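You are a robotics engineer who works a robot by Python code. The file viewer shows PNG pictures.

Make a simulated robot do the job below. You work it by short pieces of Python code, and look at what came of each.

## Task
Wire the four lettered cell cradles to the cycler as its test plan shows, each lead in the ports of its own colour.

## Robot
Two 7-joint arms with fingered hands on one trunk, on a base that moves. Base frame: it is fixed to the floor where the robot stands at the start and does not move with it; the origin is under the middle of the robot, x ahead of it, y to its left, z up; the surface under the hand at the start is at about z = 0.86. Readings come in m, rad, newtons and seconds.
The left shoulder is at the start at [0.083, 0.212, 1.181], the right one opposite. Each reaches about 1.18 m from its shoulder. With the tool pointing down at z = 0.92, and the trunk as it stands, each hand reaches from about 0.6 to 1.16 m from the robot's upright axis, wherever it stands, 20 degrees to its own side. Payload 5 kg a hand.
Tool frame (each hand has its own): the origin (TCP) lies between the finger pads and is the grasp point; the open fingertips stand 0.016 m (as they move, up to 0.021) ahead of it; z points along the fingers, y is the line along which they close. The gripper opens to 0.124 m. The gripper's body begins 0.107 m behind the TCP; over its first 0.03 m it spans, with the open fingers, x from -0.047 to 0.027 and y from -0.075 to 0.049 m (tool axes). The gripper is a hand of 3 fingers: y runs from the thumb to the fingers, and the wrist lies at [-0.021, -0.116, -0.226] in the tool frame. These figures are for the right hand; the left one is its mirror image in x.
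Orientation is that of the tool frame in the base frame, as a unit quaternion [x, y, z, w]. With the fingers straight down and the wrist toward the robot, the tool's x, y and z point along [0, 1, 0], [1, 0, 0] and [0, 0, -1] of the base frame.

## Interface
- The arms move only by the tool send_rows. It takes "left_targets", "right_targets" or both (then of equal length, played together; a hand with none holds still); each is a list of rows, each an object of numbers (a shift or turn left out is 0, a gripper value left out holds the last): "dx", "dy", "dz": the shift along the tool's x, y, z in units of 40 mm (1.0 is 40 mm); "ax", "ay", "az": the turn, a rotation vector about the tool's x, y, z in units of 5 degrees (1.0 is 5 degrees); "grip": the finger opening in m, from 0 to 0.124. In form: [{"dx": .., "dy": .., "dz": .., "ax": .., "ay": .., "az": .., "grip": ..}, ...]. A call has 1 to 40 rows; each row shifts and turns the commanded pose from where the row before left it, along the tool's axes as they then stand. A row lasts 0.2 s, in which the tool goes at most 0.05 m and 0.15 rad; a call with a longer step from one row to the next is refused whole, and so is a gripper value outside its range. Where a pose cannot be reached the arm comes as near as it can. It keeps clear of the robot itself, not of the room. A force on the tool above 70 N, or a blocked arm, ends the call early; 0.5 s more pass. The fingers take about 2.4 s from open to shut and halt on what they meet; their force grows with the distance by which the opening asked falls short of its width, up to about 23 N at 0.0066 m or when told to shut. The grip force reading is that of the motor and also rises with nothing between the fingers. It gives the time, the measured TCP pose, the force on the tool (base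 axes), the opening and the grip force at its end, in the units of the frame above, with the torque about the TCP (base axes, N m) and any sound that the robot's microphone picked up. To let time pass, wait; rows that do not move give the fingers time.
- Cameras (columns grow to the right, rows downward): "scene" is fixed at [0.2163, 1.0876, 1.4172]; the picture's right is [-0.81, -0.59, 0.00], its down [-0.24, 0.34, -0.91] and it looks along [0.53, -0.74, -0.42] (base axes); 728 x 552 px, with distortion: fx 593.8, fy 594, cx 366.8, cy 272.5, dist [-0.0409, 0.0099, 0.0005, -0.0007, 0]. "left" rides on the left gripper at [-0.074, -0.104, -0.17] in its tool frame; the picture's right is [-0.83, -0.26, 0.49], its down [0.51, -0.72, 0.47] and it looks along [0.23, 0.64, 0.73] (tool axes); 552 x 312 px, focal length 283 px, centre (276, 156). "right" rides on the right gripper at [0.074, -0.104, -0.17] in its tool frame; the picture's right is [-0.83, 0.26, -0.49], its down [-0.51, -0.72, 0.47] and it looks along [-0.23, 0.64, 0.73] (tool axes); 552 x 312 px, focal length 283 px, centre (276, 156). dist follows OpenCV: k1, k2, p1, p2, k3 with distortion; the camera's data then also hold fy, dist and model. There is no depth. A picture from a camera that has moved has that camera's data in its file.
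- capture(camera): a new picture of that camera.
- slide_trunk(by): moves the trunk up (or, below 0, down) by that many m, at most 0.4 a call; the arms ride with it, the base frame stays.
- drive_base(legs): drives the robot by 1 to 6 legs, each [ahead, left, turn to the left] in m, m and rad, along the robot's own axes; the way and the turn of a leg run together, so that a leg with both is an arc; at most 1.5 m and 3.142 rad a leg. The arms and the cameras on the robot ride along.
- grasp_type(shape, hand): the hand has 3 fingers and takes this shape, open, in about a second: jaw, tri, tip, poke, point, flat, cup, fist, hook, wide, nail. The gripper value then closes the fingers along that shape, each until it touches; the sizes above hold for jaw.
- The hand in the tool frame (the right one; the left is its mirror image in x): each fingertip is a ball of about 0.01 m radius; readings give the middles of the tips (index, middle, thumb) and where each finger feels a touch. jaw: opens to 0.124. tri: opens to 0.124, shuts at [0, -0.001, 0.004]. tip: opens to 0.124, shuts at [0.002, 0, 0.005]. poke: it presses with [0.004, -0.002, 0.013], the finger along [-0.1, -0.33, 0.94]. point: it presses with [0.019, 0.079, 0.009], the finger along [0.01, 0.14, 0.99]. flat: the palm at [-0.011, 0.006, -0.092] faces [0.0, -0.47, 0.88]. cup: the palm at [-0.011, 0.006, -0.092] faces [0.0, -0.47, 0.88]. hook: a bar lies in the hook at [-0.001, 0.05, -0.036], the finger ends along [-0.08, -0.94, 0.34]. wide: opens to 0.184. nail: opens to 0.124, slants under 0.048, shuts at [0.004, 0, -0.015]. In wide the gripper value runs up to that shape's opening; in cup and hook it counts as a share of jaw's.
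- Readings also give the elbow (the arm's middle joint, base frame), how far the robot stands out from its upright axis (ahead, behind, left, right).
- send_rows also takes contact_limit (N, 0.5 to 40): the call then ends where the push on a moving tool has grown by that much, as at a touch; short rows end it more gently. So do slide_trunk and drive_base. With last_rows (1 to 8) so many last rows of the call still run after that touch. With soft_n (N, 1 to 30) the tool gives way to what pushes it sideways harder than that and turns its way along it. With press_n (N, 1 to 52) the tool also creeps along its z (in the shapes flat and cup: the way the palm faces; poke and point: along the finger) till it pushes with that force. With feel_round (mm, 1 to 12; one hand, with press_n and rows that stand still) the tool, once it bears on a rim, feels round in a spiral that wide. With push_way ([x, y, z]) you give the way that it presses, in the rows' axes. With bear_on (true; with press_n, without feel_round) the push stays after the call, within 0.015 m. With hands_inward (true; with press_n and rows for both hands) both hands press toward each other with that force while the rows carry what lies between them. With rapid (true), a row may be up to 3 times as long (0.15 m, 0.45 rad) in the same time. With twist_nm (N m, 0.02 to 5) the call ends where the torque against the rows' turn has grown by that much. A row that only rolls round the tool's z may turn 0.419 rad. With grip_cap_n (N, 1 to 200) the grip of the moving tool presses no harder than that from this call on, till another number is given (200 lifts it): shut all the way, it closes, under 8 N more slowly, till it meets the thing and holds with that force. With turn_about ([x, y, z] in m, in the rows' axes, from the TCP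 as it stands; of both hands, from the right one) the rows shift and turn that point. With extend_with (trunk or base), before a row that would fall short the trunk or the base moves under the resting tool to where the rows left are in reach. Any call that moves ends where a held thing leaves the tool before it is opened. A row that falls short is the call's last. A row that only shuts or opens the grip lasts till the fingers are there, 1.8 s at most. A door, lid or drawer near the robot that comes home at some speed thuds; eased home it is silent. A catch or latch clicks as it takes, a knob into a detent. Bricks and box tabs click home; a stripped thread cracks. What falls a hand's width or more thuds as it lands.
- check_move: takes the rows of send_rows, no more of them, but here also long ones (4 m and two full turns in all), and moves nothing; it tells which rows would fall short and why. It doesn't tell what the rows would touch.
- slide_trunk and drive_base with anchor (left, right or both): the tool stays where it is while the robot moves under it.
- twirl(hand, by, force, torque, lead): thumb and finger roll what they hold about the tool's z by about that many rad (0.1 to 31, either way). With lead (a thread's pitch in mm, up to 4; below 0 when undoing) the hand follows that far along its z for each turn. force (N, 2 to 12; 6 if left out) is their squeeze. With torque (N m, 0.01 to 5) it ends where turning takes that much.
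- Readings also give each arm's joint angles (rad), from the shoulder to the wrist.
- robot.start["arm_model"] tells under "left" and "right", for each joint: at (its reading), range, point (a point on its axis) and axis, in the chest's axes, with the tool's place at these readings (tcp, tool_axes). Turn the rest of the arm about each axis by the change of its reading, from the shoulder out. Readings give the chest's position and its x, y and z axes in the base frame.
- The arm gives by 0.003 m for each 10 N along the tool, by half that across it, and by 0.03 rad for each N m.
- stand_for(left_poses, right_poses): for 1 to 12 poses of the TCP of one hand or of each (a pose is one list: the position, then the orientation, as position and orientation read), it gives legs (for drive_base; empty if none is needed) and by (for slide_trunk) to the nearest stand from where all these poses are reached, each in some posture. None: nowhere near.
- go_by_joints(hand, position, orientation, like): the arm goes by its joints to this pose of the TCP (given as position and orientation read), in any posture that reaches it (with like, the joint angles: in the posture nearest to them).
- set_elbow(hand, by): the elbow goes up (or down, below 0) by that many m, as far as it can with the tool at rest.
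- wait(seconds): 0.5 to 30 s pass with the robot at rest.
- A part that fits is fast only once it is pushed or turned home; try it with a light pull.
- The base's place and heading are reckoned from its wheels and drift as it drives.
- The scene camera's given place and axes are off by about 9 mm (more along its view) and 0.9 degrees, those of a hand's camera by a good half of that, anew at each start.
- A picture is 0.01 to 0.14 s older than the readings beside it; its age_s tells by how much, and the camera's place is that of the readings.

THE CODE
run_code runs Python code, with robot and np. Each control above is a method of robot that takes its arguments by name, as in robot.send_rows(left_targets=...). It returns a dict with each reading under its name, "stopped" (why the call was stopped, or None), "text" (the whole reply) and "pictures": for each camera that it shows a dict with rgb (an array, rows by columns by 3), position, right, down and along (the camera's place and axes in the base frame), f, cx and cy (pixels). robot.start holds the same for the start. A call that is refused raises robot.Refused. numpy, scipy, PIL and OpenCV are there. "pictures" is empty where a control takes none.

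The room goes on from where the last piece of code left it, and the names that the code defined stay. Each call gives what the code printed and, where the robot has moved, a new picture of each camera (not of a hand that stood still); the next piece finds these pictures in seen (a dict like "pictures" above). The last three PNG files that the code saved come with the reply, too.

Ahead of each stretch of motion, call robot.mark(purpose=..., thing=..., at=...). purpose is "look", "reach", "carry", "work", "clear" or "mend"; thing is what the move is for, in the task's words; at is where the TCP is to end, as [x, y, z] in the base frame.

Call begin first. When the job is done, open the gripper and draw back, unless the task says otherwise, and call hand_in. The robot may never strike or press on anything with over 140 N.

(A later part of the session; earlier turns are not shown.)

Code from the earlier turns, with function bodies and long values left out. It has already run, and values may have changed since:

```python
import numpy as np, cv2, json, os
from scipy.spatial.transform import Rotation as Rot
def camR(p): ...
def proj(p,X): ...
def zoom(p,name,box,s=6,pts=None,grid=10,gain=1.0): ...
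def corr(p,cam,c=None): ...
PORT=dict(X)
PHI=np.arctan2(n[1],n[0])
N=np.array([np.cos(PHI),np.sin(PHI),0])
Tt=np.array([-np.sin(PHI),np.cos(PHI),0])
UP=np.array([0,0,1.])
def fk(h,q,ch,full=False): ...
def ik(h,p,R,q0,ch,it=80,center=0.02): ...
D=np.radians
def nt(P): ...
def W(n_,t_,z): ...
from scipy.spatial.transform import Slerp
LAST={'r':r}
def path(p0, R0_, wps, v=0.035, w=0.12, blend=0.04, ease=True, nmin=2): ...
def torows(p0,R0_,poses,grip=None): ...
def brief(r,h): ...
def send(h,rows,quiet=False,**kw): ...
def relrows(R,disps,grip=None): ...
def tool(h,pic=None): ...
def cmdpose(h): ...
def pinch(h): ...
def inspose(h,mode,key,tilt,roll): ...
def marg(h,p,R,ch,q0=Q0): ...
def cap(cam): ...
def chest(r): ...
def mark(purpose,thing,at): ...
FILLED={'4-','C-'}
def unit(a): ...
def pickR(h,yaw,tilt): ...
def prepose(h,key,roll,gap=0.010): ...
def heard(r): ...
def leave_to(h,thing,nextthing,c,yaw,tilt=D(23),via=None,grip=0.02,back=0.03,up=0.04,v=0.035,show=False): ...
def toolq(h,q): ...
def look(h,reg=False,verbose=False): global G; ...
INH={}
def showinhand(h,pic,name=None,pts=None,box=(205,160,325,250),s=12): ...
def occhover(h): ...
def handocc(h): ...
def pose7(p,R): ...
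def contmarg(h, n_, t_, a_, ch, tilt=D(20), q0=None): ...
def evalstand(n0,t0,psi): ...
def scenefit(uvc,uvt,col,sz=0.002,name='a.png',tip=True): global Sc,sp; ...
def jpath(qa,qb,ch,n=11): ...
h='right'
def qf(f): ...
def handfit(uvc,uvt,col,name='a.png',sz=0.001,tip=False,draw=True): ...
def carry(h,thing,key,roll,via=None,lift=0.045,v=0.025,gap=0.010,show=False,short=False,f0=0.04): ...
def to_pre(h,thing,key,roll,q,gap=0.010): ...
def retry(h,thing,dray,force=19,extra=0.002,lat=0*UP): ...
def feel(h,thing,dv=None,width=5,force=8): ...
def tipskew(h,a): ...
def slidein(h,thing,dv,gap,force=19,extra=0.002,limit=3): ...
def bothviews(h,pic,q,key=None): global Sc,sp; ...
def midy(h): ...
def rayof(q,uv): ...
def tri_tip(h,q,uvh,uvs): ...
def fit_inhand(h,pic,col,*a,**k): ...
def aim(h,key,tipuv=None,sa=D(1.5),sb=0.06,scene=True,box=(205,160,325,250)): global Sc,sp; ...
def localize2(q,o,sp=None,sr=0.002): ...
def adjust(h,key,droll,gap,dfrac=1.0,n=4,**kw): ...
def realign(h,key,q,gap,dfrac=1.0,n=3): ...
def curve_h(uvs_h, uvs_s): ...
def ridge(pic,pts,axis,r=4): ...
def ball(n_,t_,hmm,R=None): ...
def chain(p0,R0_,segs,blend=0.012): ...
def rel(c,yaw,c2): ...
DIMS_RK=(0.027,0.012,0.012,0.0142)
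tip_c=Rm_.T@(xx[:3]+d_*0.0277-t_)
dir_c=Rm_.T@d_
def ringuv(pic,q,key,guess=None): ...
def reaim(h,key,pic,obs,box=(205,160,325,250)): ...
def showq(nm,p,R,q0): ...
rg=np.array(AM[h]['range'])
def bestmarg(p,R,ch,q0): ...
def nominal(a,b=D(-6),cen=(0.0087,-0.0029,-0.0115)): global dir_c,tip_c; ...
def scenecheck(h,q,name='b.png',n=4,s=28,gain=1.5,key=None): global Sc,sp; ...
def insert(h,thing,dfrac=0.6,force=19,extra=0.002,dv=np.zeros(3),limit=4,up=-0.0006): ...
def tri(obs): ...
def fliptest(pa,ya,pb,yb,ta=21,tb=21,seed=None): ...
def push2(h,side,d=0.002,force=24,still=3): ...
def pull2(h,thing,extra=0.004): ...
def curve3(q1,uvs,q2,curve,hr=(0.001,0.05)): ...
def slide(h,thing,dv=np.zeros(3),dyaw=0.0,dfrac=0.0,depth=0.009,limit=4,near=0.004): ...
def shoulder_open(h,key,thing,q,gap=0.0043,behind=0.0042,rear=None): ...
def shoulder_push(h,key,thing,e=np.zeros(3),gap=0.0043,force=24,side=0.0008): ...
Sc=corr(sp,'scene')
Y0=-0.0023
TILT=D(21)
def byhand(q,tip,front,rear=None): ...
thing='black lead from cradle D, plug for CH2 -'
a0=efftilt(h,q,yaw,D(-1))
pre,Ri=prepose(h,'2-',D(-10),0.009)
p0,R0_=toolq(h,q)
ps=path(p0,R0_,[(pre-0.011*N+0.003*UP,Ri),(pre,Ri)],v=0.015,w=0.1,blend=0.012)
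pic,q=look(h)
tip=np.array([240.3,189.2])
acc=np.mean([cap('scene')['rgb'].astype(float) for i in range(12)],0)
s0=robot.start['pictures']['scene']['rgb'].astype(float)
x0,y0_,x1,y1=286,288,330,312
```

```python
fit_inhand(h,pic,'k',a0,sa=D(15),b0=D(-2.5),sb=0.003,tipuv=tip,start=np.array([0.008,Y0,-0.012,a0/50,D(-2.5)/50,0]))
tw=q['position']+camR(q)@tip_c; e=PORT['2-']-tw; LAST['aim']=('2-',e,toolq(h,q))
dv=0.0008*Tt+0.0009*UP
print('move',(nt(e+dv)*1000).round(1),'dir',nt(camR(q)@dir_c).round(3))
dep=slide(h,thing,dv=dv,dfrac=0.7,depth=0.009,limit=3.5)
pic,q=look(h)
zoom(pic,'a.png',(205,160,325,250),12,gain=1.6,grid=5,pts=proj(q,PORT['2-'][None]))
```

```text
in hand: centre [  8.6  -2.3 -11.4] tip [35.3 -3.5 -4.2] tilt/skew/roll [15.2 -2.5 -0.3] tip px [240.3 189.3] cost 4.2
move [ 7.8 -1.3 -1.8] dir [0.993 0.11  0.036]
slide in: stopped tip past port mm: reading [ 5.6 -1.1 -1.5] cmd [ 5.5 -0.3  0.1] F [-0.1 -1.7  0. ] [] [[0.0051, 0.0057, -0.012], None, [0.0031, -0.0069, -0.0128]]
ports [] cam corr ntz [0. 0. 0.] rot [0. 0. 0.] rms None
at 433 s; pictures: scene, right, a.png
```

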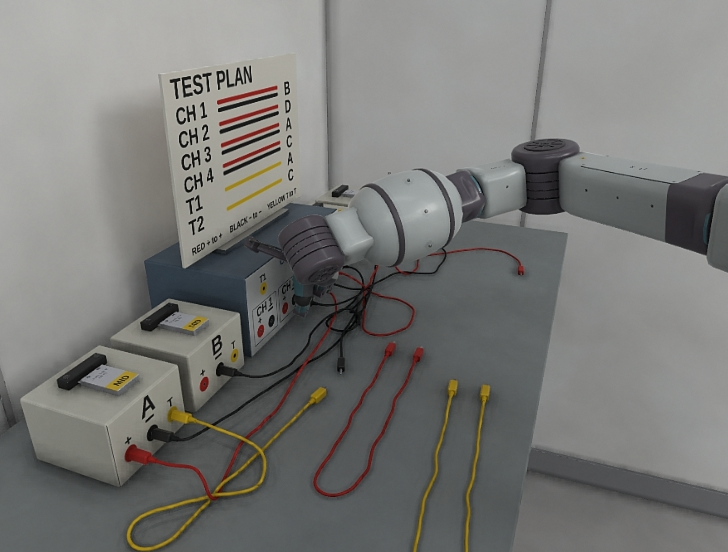

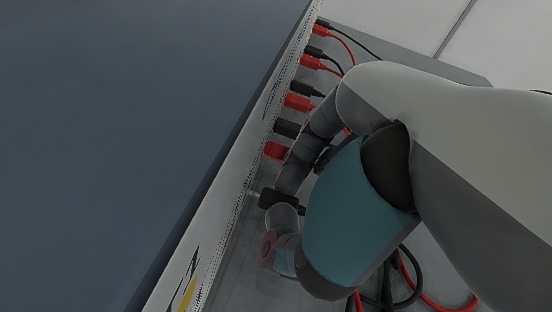

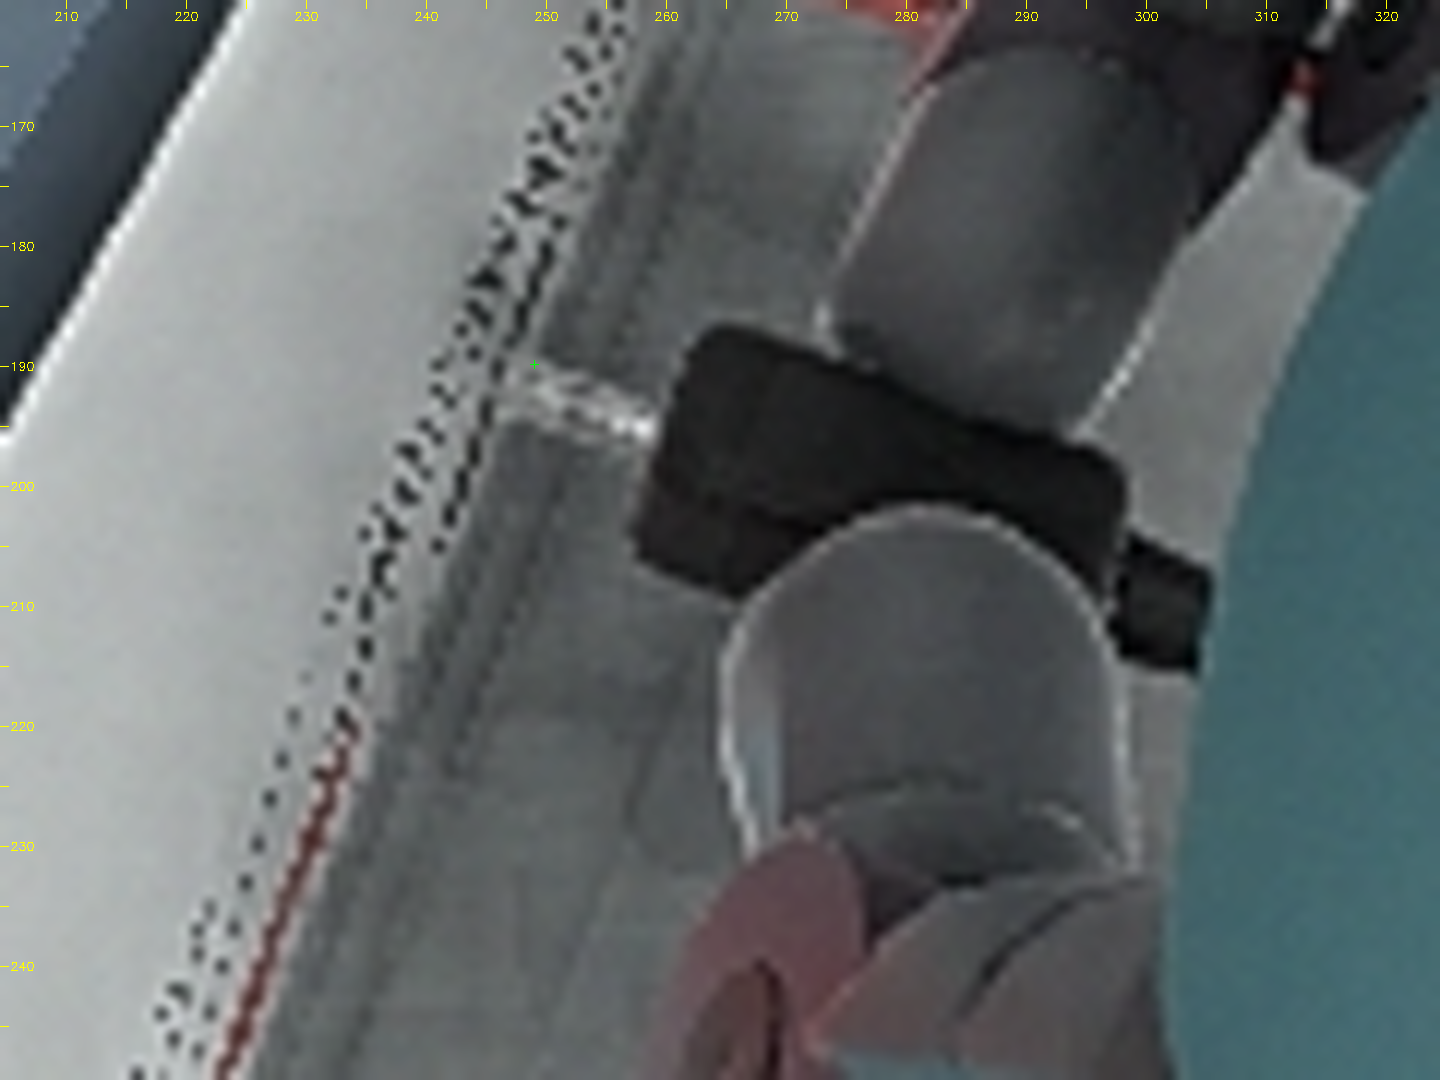

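```python
pp,RR=tool(h); mark('work',thing,pp+0.005*N)
dv=0.004*N-0.0008*Tt
r=send(h,relrows(RR,[dv/2,dv/2]+[0*UP]*2),press_n=8,push_way=[float(v) for v in RR.T@N],quiet=True)
print('F',nt(r[h+'_mean force']).round(1),'moved',(nt(tool(h)[0]-pp)*1000).round(1),'w',r[h+'_grip_width'],heard(r))
pic,q=look(h)
zoom(pic,'a.png',(205,160,325,250),12,gain=1.6,grid=5,pts=proj(q,np.array([PORT['2-'],PORT['2-']-0.004*N,PORT['2-']-0.031*N])))
```

```text
F [-6.7 -0.8  0.7] moved [ 0.7 -2.7  1.8] w 0.0062 []
ports [] cam corr ntz [0. 0. 0.] rot [0. 0. 0.] rms None
at 434 s; pictures: scene, a.png
```

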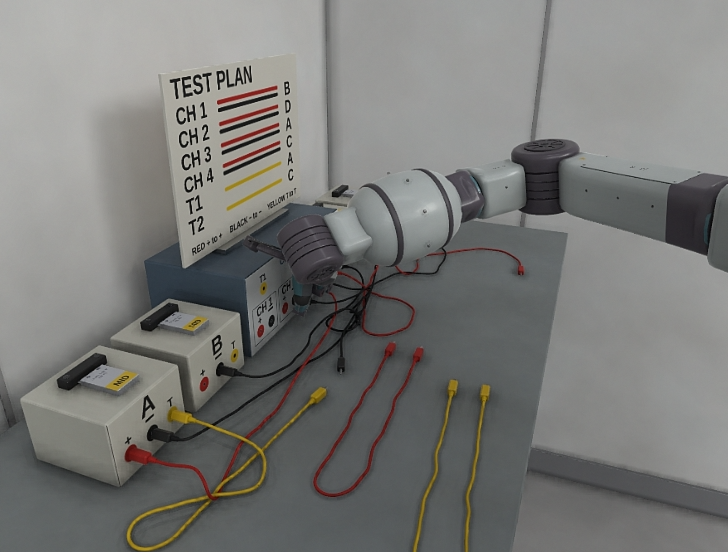

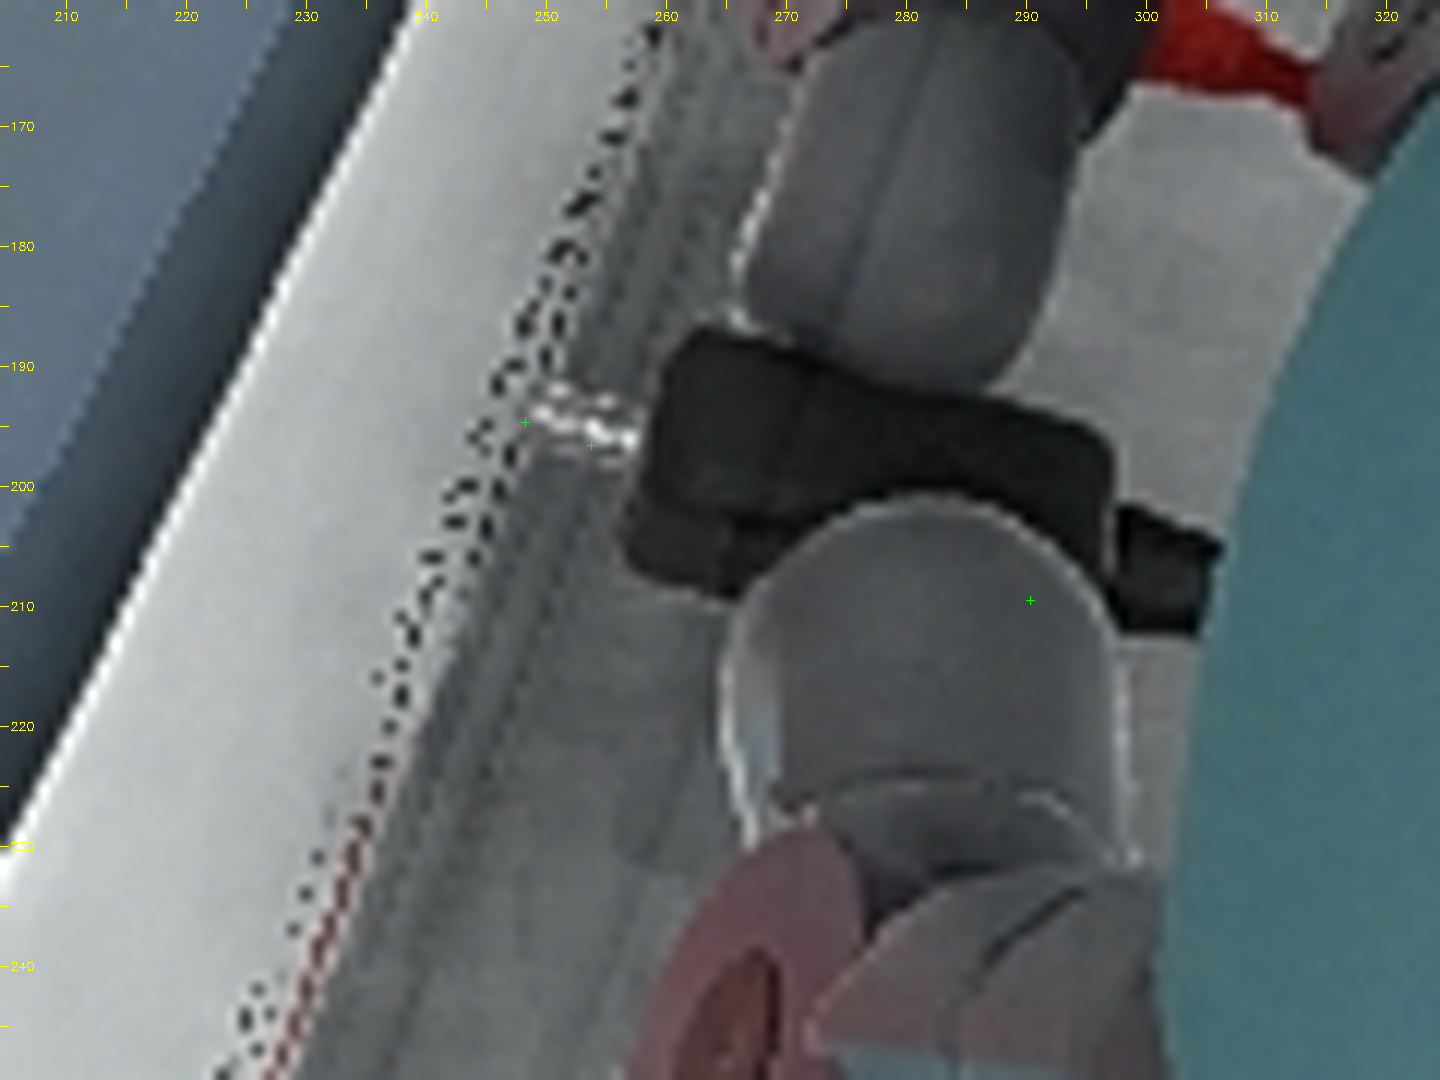

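```python
print(LAST['r'][h+'_fingertips'],LAST['r'].get(h+'_touch'))
gap=0.0063
rear=PORT['2-']-(gap+0.027)*N-0.0012*Tt
pic,q,e=shoulder_open(h,'2-',thing,q,gap,rear=rear)
print(brief(LAST['r']) if False else nt(LAST['r'][h+'_force']).round(1),LAST['r'].get(h+'_touch'))
```

```text
[[0.013, 0.0121, -0.0138], [-0.0127, -0.0015, -0.0712], [0.0051, -0.0152, -0.0168]] [[0.0151, 0.0037, -0.009], None, [0.0057, -0.0068, -0.0131]]
unload [-4.5 -0.  -0. ] then [-10.3  -0.9  -1.3] turn 3.6
ports [] cam corr ntz [0. 0. 0.] rot [0. 0. 0.] rms None
left to go mm [-1.8  0.1  2.1] rear expected px [284.5 200.2]
[ 0.6 -0.5  1.4] None
at 437 s; pictures: scene, right, b.png
```

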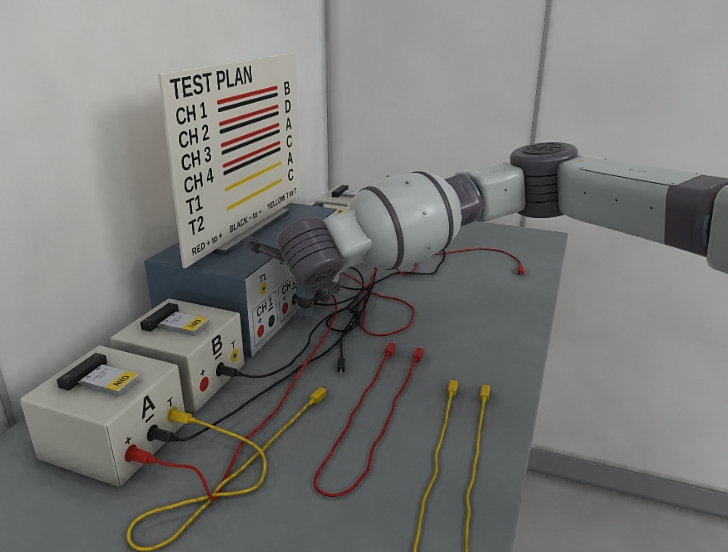

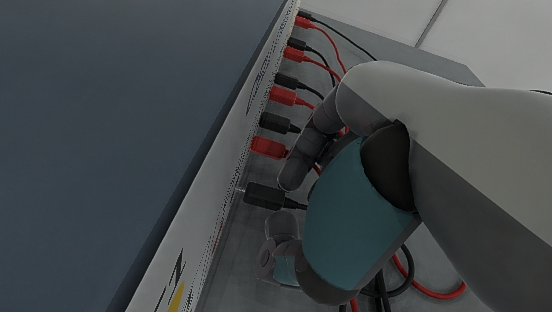

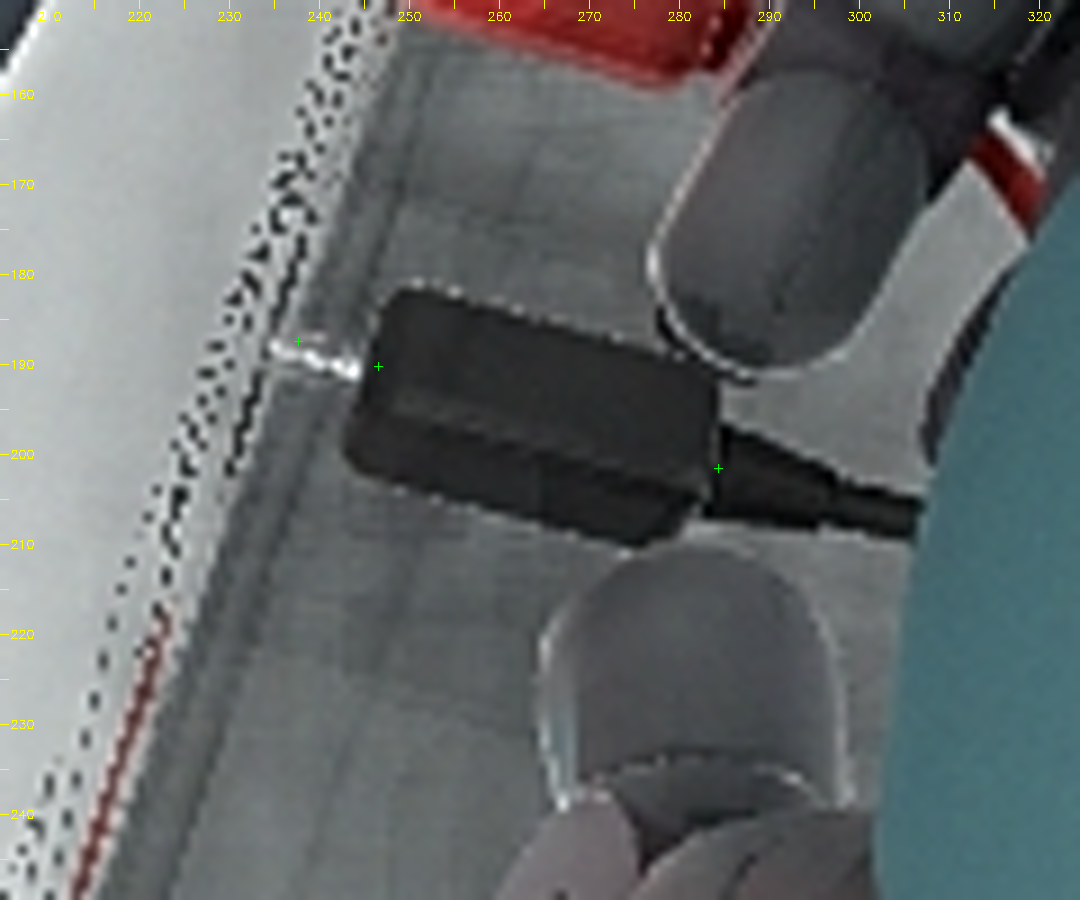

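```python
ok=shoulder_push(h,'2-',thing,e=-0.0014*N+0.0005*Tt+0.001*UP,gap=0.0068,side=0.0008)
print(ok)
pic,q=look(h)
zoom(pic,'a.png',(205,150,325,250),10,gain=1.7,grid=5)
```

```text
closed w 0.0065 F [-4.8 -0.6  0.2] []
push: F [-14.   -0.2   2. ] last [-8.3  1.   2.9] moved mm [11.9  2.5  1.6] w 0.0055 None []
False
ports [] cam corr ntz [0. 0. 0.] rot [0. 0. 0.] rms None
at 440 s; pictures: scene, right, a.png
```

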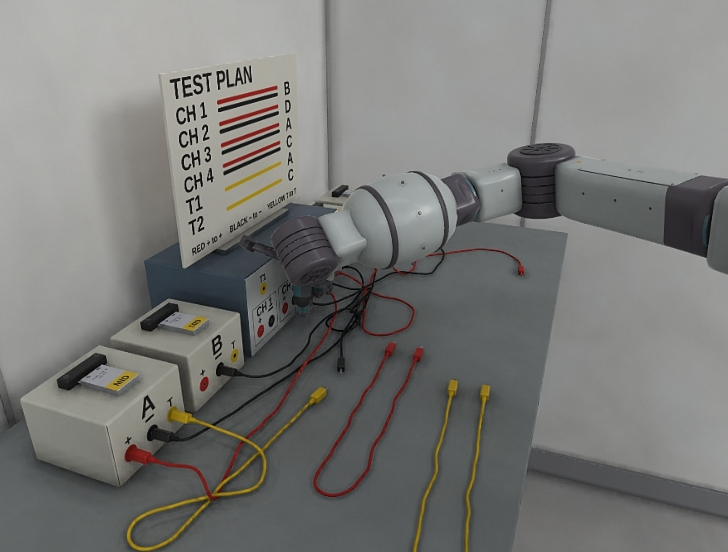

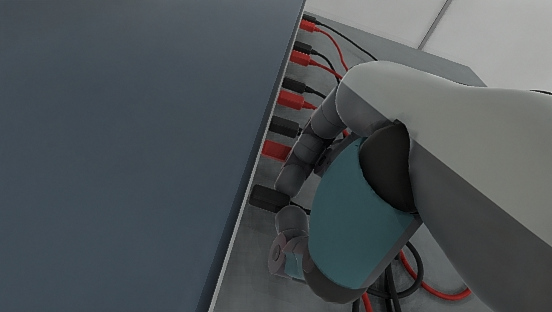

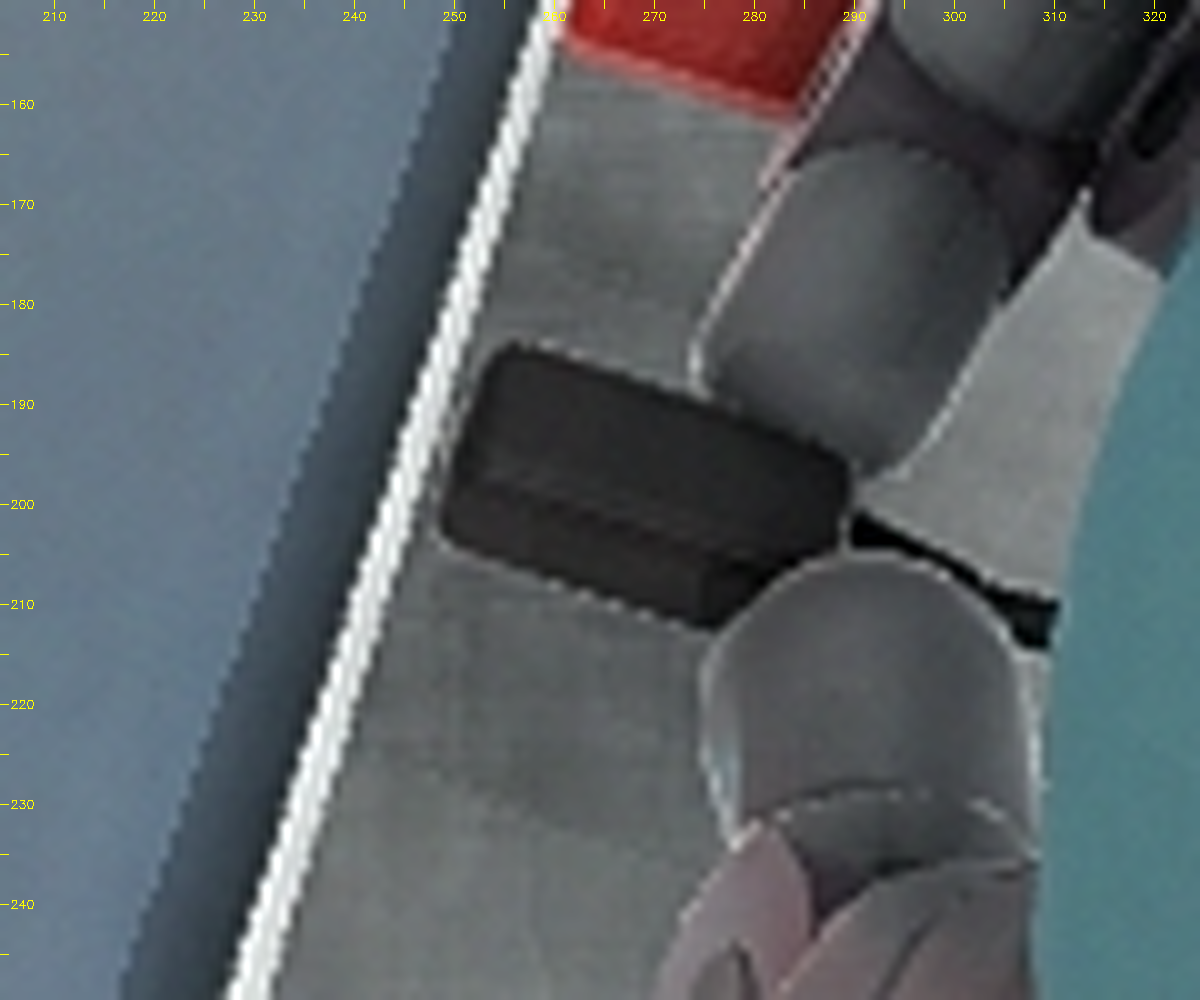

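```python
print(LAST['r']['text'][-900:])
r=push2(h,0.0,d=0.002,force=24,still=3)
print(r[h+'_fingertips'])
pic,q=look(h)
zoom(pic,'a.png',(225,110,345,250),7,gain=1.7,grid=5)
```

```text
.149, 1.1491, 1.2049]
right_position: [0.8894, 0.3367, 0.8834]
right_orientation: [0.979, 0.109, 0.156, 0.069]
right_force: [-8.3, -1.3, 2.9]
right_mean force: [-13.37, -4.01, 2.02]
right_moment: [0.06, -0.21, 0.14]
right_grip_width: 0.0055
right_grasp_force: 23.2
right_shape: nail
right_fingertips: [[0.0057, 0.0122, -0.0148], [-0.0129, -0.0036, -0.0717], [-0.0028, -0.0141, -0.0184]]
right_touch: [[0.0019, 0.0054, -0.0087], -, [-0.0004, -0.0078, -0.0116]]
right_joint angles: [2.018, 0.714, -1.648, 1.651, 0.759, -1.929, 2.499]
right_elbow: [0.5552, 0.0866, 1.1348]
right joints allow a turn about the tool's z of: [0.524, -2.269]
trunk travel left (down, up): [-0.369, 0.194]
robot x, y, heading: [0.0096, 0.4919, 0.188]
stands out: [0.867, 0.28, 0.846, 0.581]
chest position: [0.0712, 0.5024, 1.1857]
chest axes: [[0.8379, 0.1579, -0.5225], [-0.1854, 0.9827, -0.0004], [0.5134, 0.0973, 0.8526]]
push: F [-23.1   1.7   1.4] last [-23.6   2.    1.7] moved mm [ 3.1 -1.6  0.6] w 0.0055 gf 22.8 None ['heard: snap']
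[[0.007, 0.0126, -0.014], [-0.0129, -0.0036, -0.0717], [-0.0044, -0.0135, -0.0177]]
ports [] cam corr ntz [0. 0. 0.] rot [0. 0. 0.] rms None
at 442 s; pictures: scene, right, a.png
```

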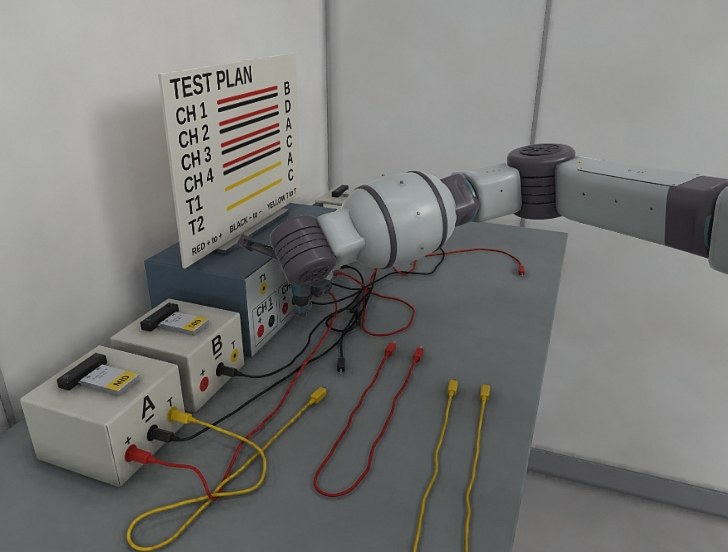

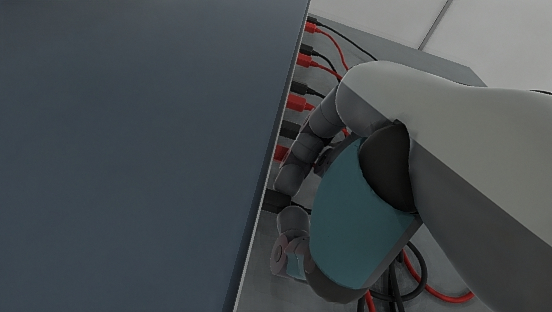

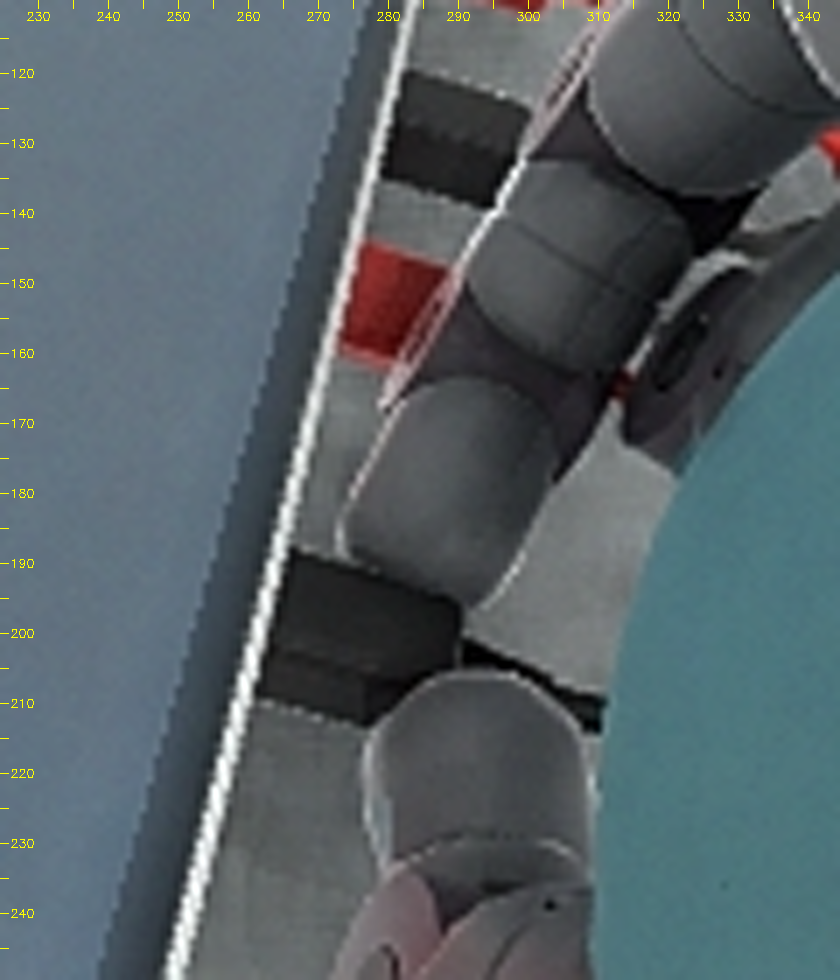

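```python
pull2(h,thing,extra=0.002); FILLED.add('2-')
sp=cap('scene'); Sc=corr(sp,'scene')
zoom(sp,'a.png',(320,225,560,385),6,gain=1.8,grid=10)
```

```text
pull: F [ 2.  -0.4  0.8] last [ 1.  -1.   1.3] moved mm [-8.5 -0.8 -1.9] w 0.005 []
at 443 s; pictures: scene, right, a.png
```

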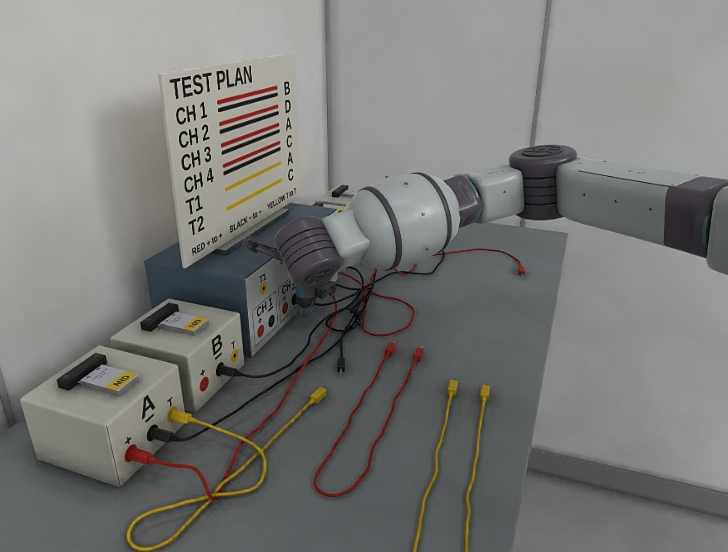

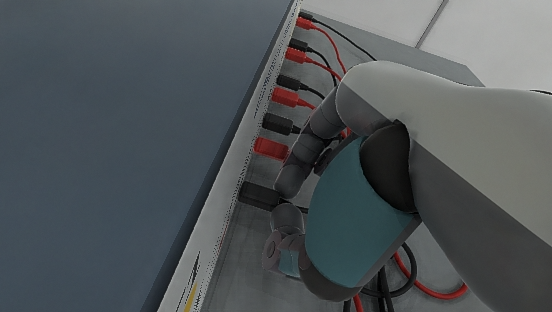

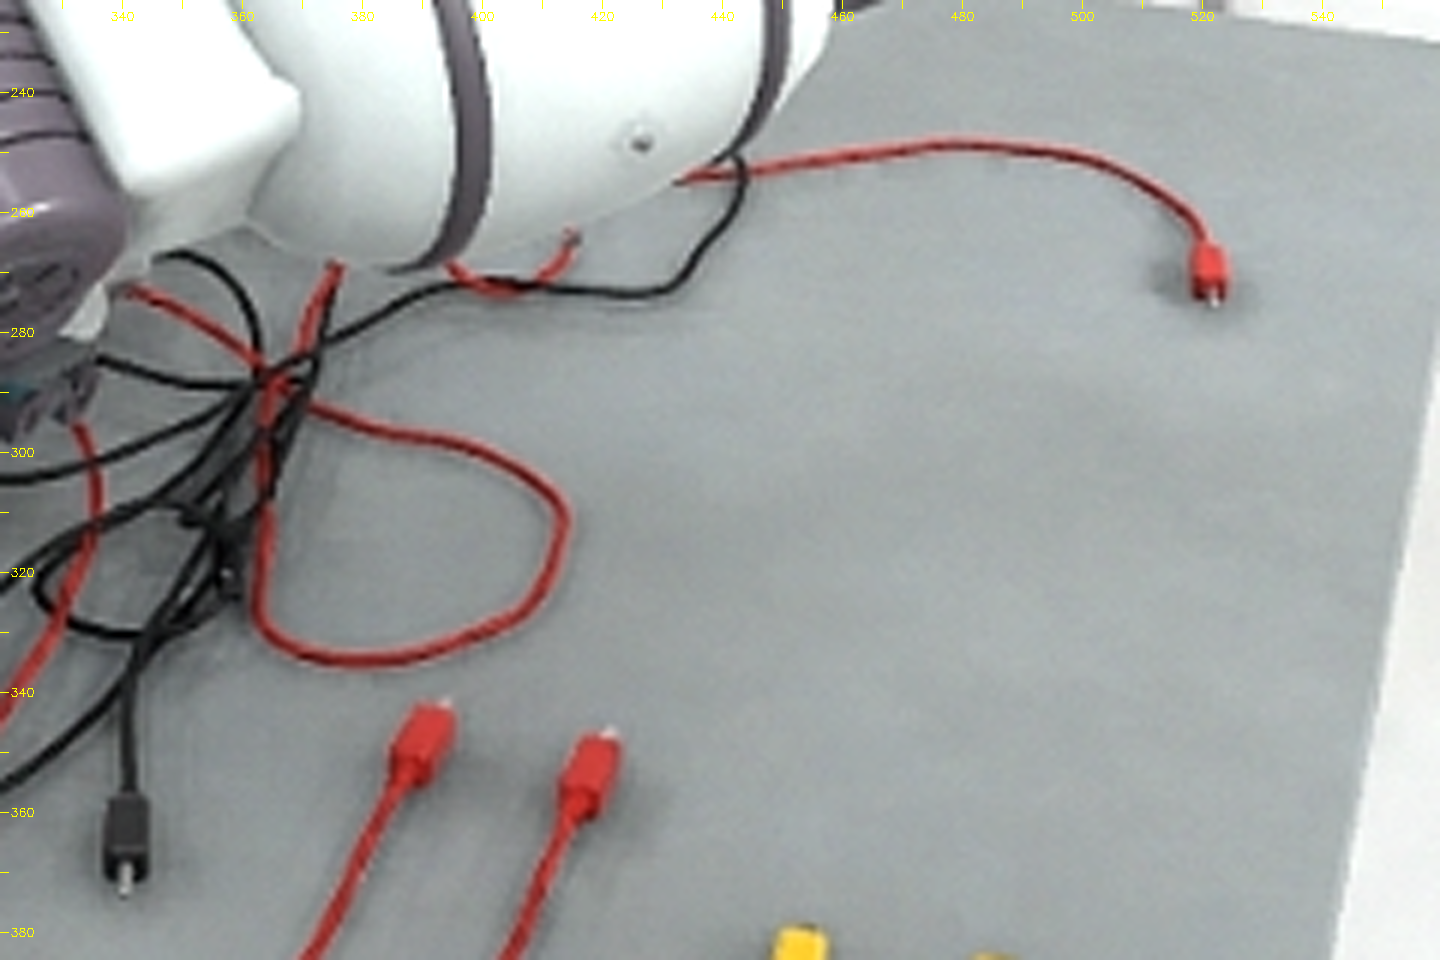

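```python
DIMS=DIMS_RK
out=scenefit((521.2,269.5),(522.2,275.5),'r')
c,yaw=out[0].copy(),out[1]
print(nt(c).round(4),np.degrees(yaw-PHI),np.degrees(out[2:]))
ch=chest(LAST['r']); qn=np.array(LAST['r'][h+'_joint angles'])
Rg=pickR(h,yaw,TILT); tgt=c-Rg@pinch(h)
print('pick',bestmarg(tgt,Rg,ch,qn), marg(h,tgt,Rg,ch,qn))
for ro in (-20,-16):
    p,R=inspose(h,1,'2+',TILT,D(ro)); print(ro,bestmarg(p,R,ch,qn), marg(h,p,R,ch,qn))
```

```text
plug ntz [ 0.5974 -0.2767  0.8662] h mm 4.9 yaw/pitch/roll [102.8  -1.5   5.3] tip h 4.2 cost 2.2
[ 0.5974 -0.2767  0.8662] 102.76003948088741 [-1.5135  5.3405]
pick (np.float64(0.64), array([ 2.27,  1.8 , -1.93,  1.54,  2.22, -0.96, -0.6 ]), array([ 0.1 , -0.21,  1.15])) (0.5, array([ 1.9558,  1.7809, -1.699 ,  1.5362,  2.3306, -0.904 , -0.6592]))
-20 (np.float64(0.18), array([ 2.32,  0.49, -2.18,  1.62,  0.98, -1.83,  2.82]), array([0.62, 0.02, 1.24])) (np.float64(-0.06), array([ 2.0348,  0.5938, -1.7474,  1.6195,  0.6512, -1.9971,  2.612 ]))
-16 (np.float64(0.2), array([ 2.3 ,  0.53, -2.12,  1.63,  0.98, -1.81,  2.81]), array([0.62, 0.  , 1.23])) (np.float64(-0.03), array([ 2.008 ,  0.618 , -1.6833,  1.6298,  0.6635, -1.9971,  2.6008]))
at 443 s; pictures: a.png
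```

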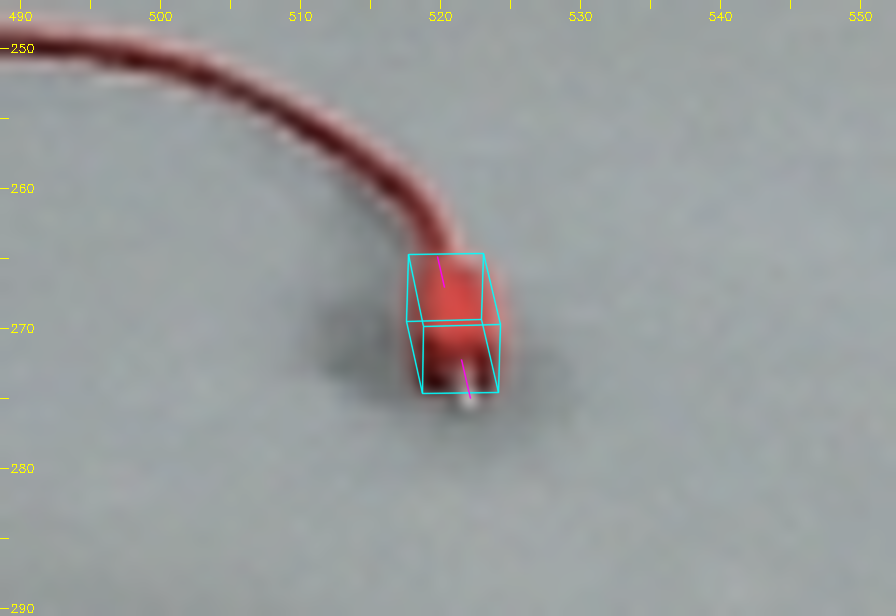

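```python
def chain(wps,step=0.08,ang=0.3):
    p0,R0_=cmdpose(h); ps=[]; pa,Ra=p0,R0_
    for p,R in wps:
        n=int(np.ceil(max(np.linalg.norm(p-pa)/step,Rot.from_matrix(R@Ra.T).magnitude()/ang,1)))
        S=Slerp([0,1],Rot.from_matrix([Ra,R]))
        ps+=[(pa+(p-pa)*k/n,S(k/n).as_matrix()) for k in range(1,n+1)]; pa,Ra=p,R
    rows=torows(p0,R0_,ps); print(len(rows),'rows'); return robot.check_move(**{h+'_targets':rows})['text']
p0,R0_=cmdpose(h); b=p0-0.045*R0_[:,2]-0.005*N
pi_,Ri=inspose(h,1,'2+',TILT,D(-20))
print(chain([(b,R0_),(tgt+0.04*UP,Rg),(tgt,Rg),(tgt+0.045*UP,Rg),(pi_-0.06*N+0.025*UP,Ri),(pi_-0.025*N,Ri),(pi_+0.008*N,Ri)]))
k2=scenefit((340.7,364.5),(340.3,374),'k',name='b.png')
```

```text
19 rows
every row is in reach
right fingertips at the last pose, as now bent (base frame): [[0.9, 0.37, 0.904], [0.856, 0.393, 0.941], [0.891, 0.392, 0.895]]
plug ntz [0.8286 0.2251 0.8672] h mm 5.9 yaw/pitch/roll [111.2  -1.7   2.5] tip h 5.1 cost 5.0
at 443 s; pictures: scene, b.png
```

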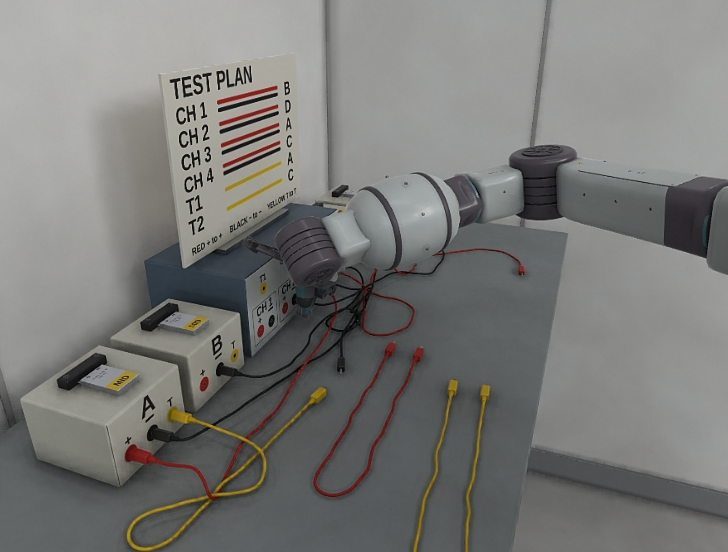

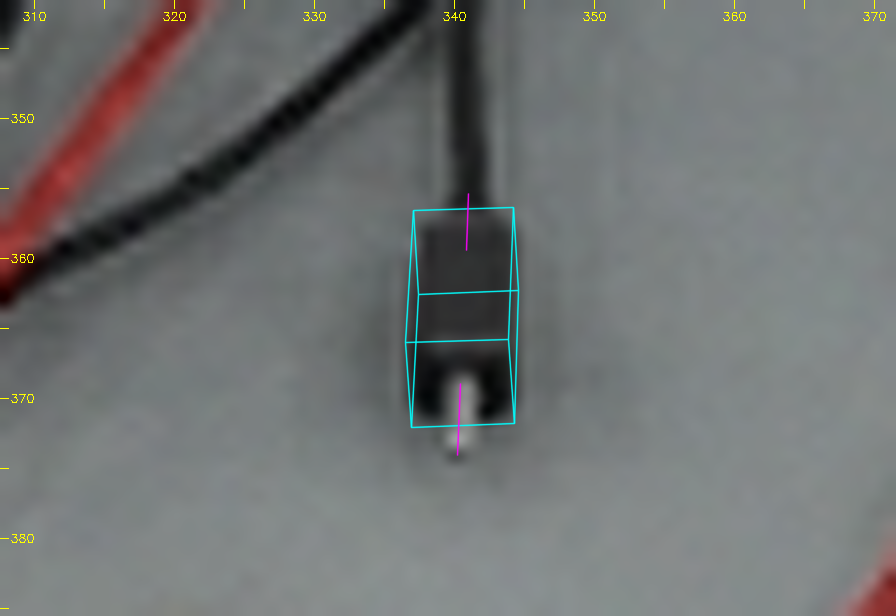

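```python
def flipq(q_):
    s=np.array(q_,float).copy(); s[4]+=np.pi*(1 if s[4]<0 else -1); s[5]*=-1; s[6]+=np.pi*(1 if s[6]<0 else -1); return s
print(rg.round(2).tolist())
m,qP=marg(h,tgt,Rg,ch,qn); qF=flipq(qP)
print('R4b F',marg(h,tgt,Rg,ch,qF),bestmarg(tgt,Rg,ch,qF))
c2,y2=k2[0],k2[1]; R2_=pickR(h,y2,TILT); t2=c2-R2_@pinch(h)
m,qP2=marg(h,t2,R2_,ch,qn); print('K2q P',m,qP2.round(2)); qF2=flipq(qP2)
print('K2q F',marg(h,t2,R2_,ch,qF2),bestmarg(t2,R2_,ch,qF2))
# follow F from the red plug to the ports and on to the black plug
q_=marg(h,tgt,Rg,ch,qF)[1]; pa,Ra=tgt,Rg
for nm,(p,R) in [('2+',inspose(h,1,'2+',TILT,D(-20))),('K2q',(t2,R2_)),('1-',inspose(h,1,'1-',TILT,D(-9)))]:
    worst=0
    for p_,R_ in path(pa,Ra,[((pa+p)/2+0.04*UP-0.02*N,Slerp([0,1],Rot.from_matrix([Ra,R]))(0.5).as_matrix()),(p,R)],v=0.03,w=0.12):
        q_,e_,a_=ik(h,p_,R_,q_,ch,it=8,center=0.005); worst=max(worst,e_+a_)
    print(nm,q_.round(2),'worst',round(worst,3),'margin',np.minimum(q_-rg[:,0],rg[:,1]-q_).min().round(2),'elbow',nt(fk(h,q_,ch,True)[2][3]).round(2),bestmarg(p,R,ch,q_)); pa,Ra=p,R
```

```text
[[-1.15, 2.97], [-0.4, 2.57], [-2.57, 2.57], [0.03, 2.51], [-2.86, 2.86], [-2.01, 2.01], [-3.0, 3.0]]
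R4b F (0.5, array([ 1.3469,  1.7943, -1.2483,  1.5365, -0.583 ,  0.8136,  2.3404])) (np.float64(0.75), array([ 1.09,  1.82, -1.07,  1.54, -0.46,  0.78,  2.26]), array([ 0.14, -0.21,  1.26]))
K2q P 0.5 [ 1.77  1.12 -1.4   1.98  1.31 -0.77  0.67]
K2q F (0.5, array([ 1.7954,  1.1254, -1.4314,  1.9772, -1.8331,  0.7562, -2.4652])) (np.float64(0.54), array([ 1.8 ,  1.13, -1.43,  1.98, -1.83,  0.76, -2.47]), array([ 0.4 , -0.18,  1.1 ]))
2+ [-0.89  2.56  1.07  1.62  0.9  -1.89  2.78] worst 0.097 margin 0.01 elbow [ 0.6  -0.02  1.21] (np.float64(0.01), array([-1.04,  2.56,  1.3 ,  1.62,  0.73, -2.  ,  2.66]), array([ 0.61, -0.01,  1.16]))
K2q [-0.39  2.35  0.42  1.98  1.35 -0.1   1.05] worst 0.066 margin 0.22 elbow [ 0.48 -0.1   1.35] (np.float64(0.46), array([-0.69,  2.1 ,  0.89,  1.98,  1.4 , -0.43,  0.81]), array([ 0.44, -0.16,  1.24]))
1- [-0.9   2.56  1.16  1.64  1.01 -1.83  2.82] worst 0.106 margin 0.01 elbow [ 0.6  -0.02  1.21] (np.float64(-0.0), array([-1.15,  2.57,  1.52,  1.63,  0.75, -2.01,  2.66]), array([ 0.61, -0.01,  1.12]))
at 443 s; pictures: none, as the robot has not moved
```

```python
p0,R0_=cmdpose(h)
Rm=Slerp([0,1],Rot.from_matrix([R0_,Rg]))
prev=thing; thing='red lead from cradle D, plug for CH2 +'
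r=leave_to(h,prev,thing,c,yaw,tilt=TILT,via=[(W(0.80,-0.03,0.96),Rm(0.3).as_matrix())],grip=0.02,back=0.025,up=0.035)
pic,q=look(h)
uv=proj(q,np.array([c,c+0.0275*unit(yaw)])); print(uv.round(1))
out=handfit(uv[0],uv[1],'r')
```

```text
t 448.1 stop: None | ntz [ 0.6039 -0.3018  0.8894] F ntz [ 0.3 -0.3 -0.8] M [0.02, 0.01, 0.01] w 0.0207 gf 0.0
   q [2.128, 1.775, -1.744, 1.471, 2.265, -1.023, -0.618] elbow [ 0.1  -0.22  1.17] tips [[0.0043, 0.0201, -0.015], [-0.0131, -0.0044, -0.0572], [0.0031, -0.0213, -0.0166]]
   > right joints allow a turn about the tool's z of: [2.618, -1.745]
ports ['DT'] cam corr ntz [0.8 0.3 0. ] rot [-0.  -0.4  0.2] rms 0.01
[[244.9 218.6]
 [211.1 211.6]]
plug ntz [ 0.5944 -0.2709  0.8699] h mm 8.6 yaw/pitch/roll [101.2   1.5   0. ] tip h 9.3 cost 3.1
at 448 s; pictures: scene, right, a.png
```

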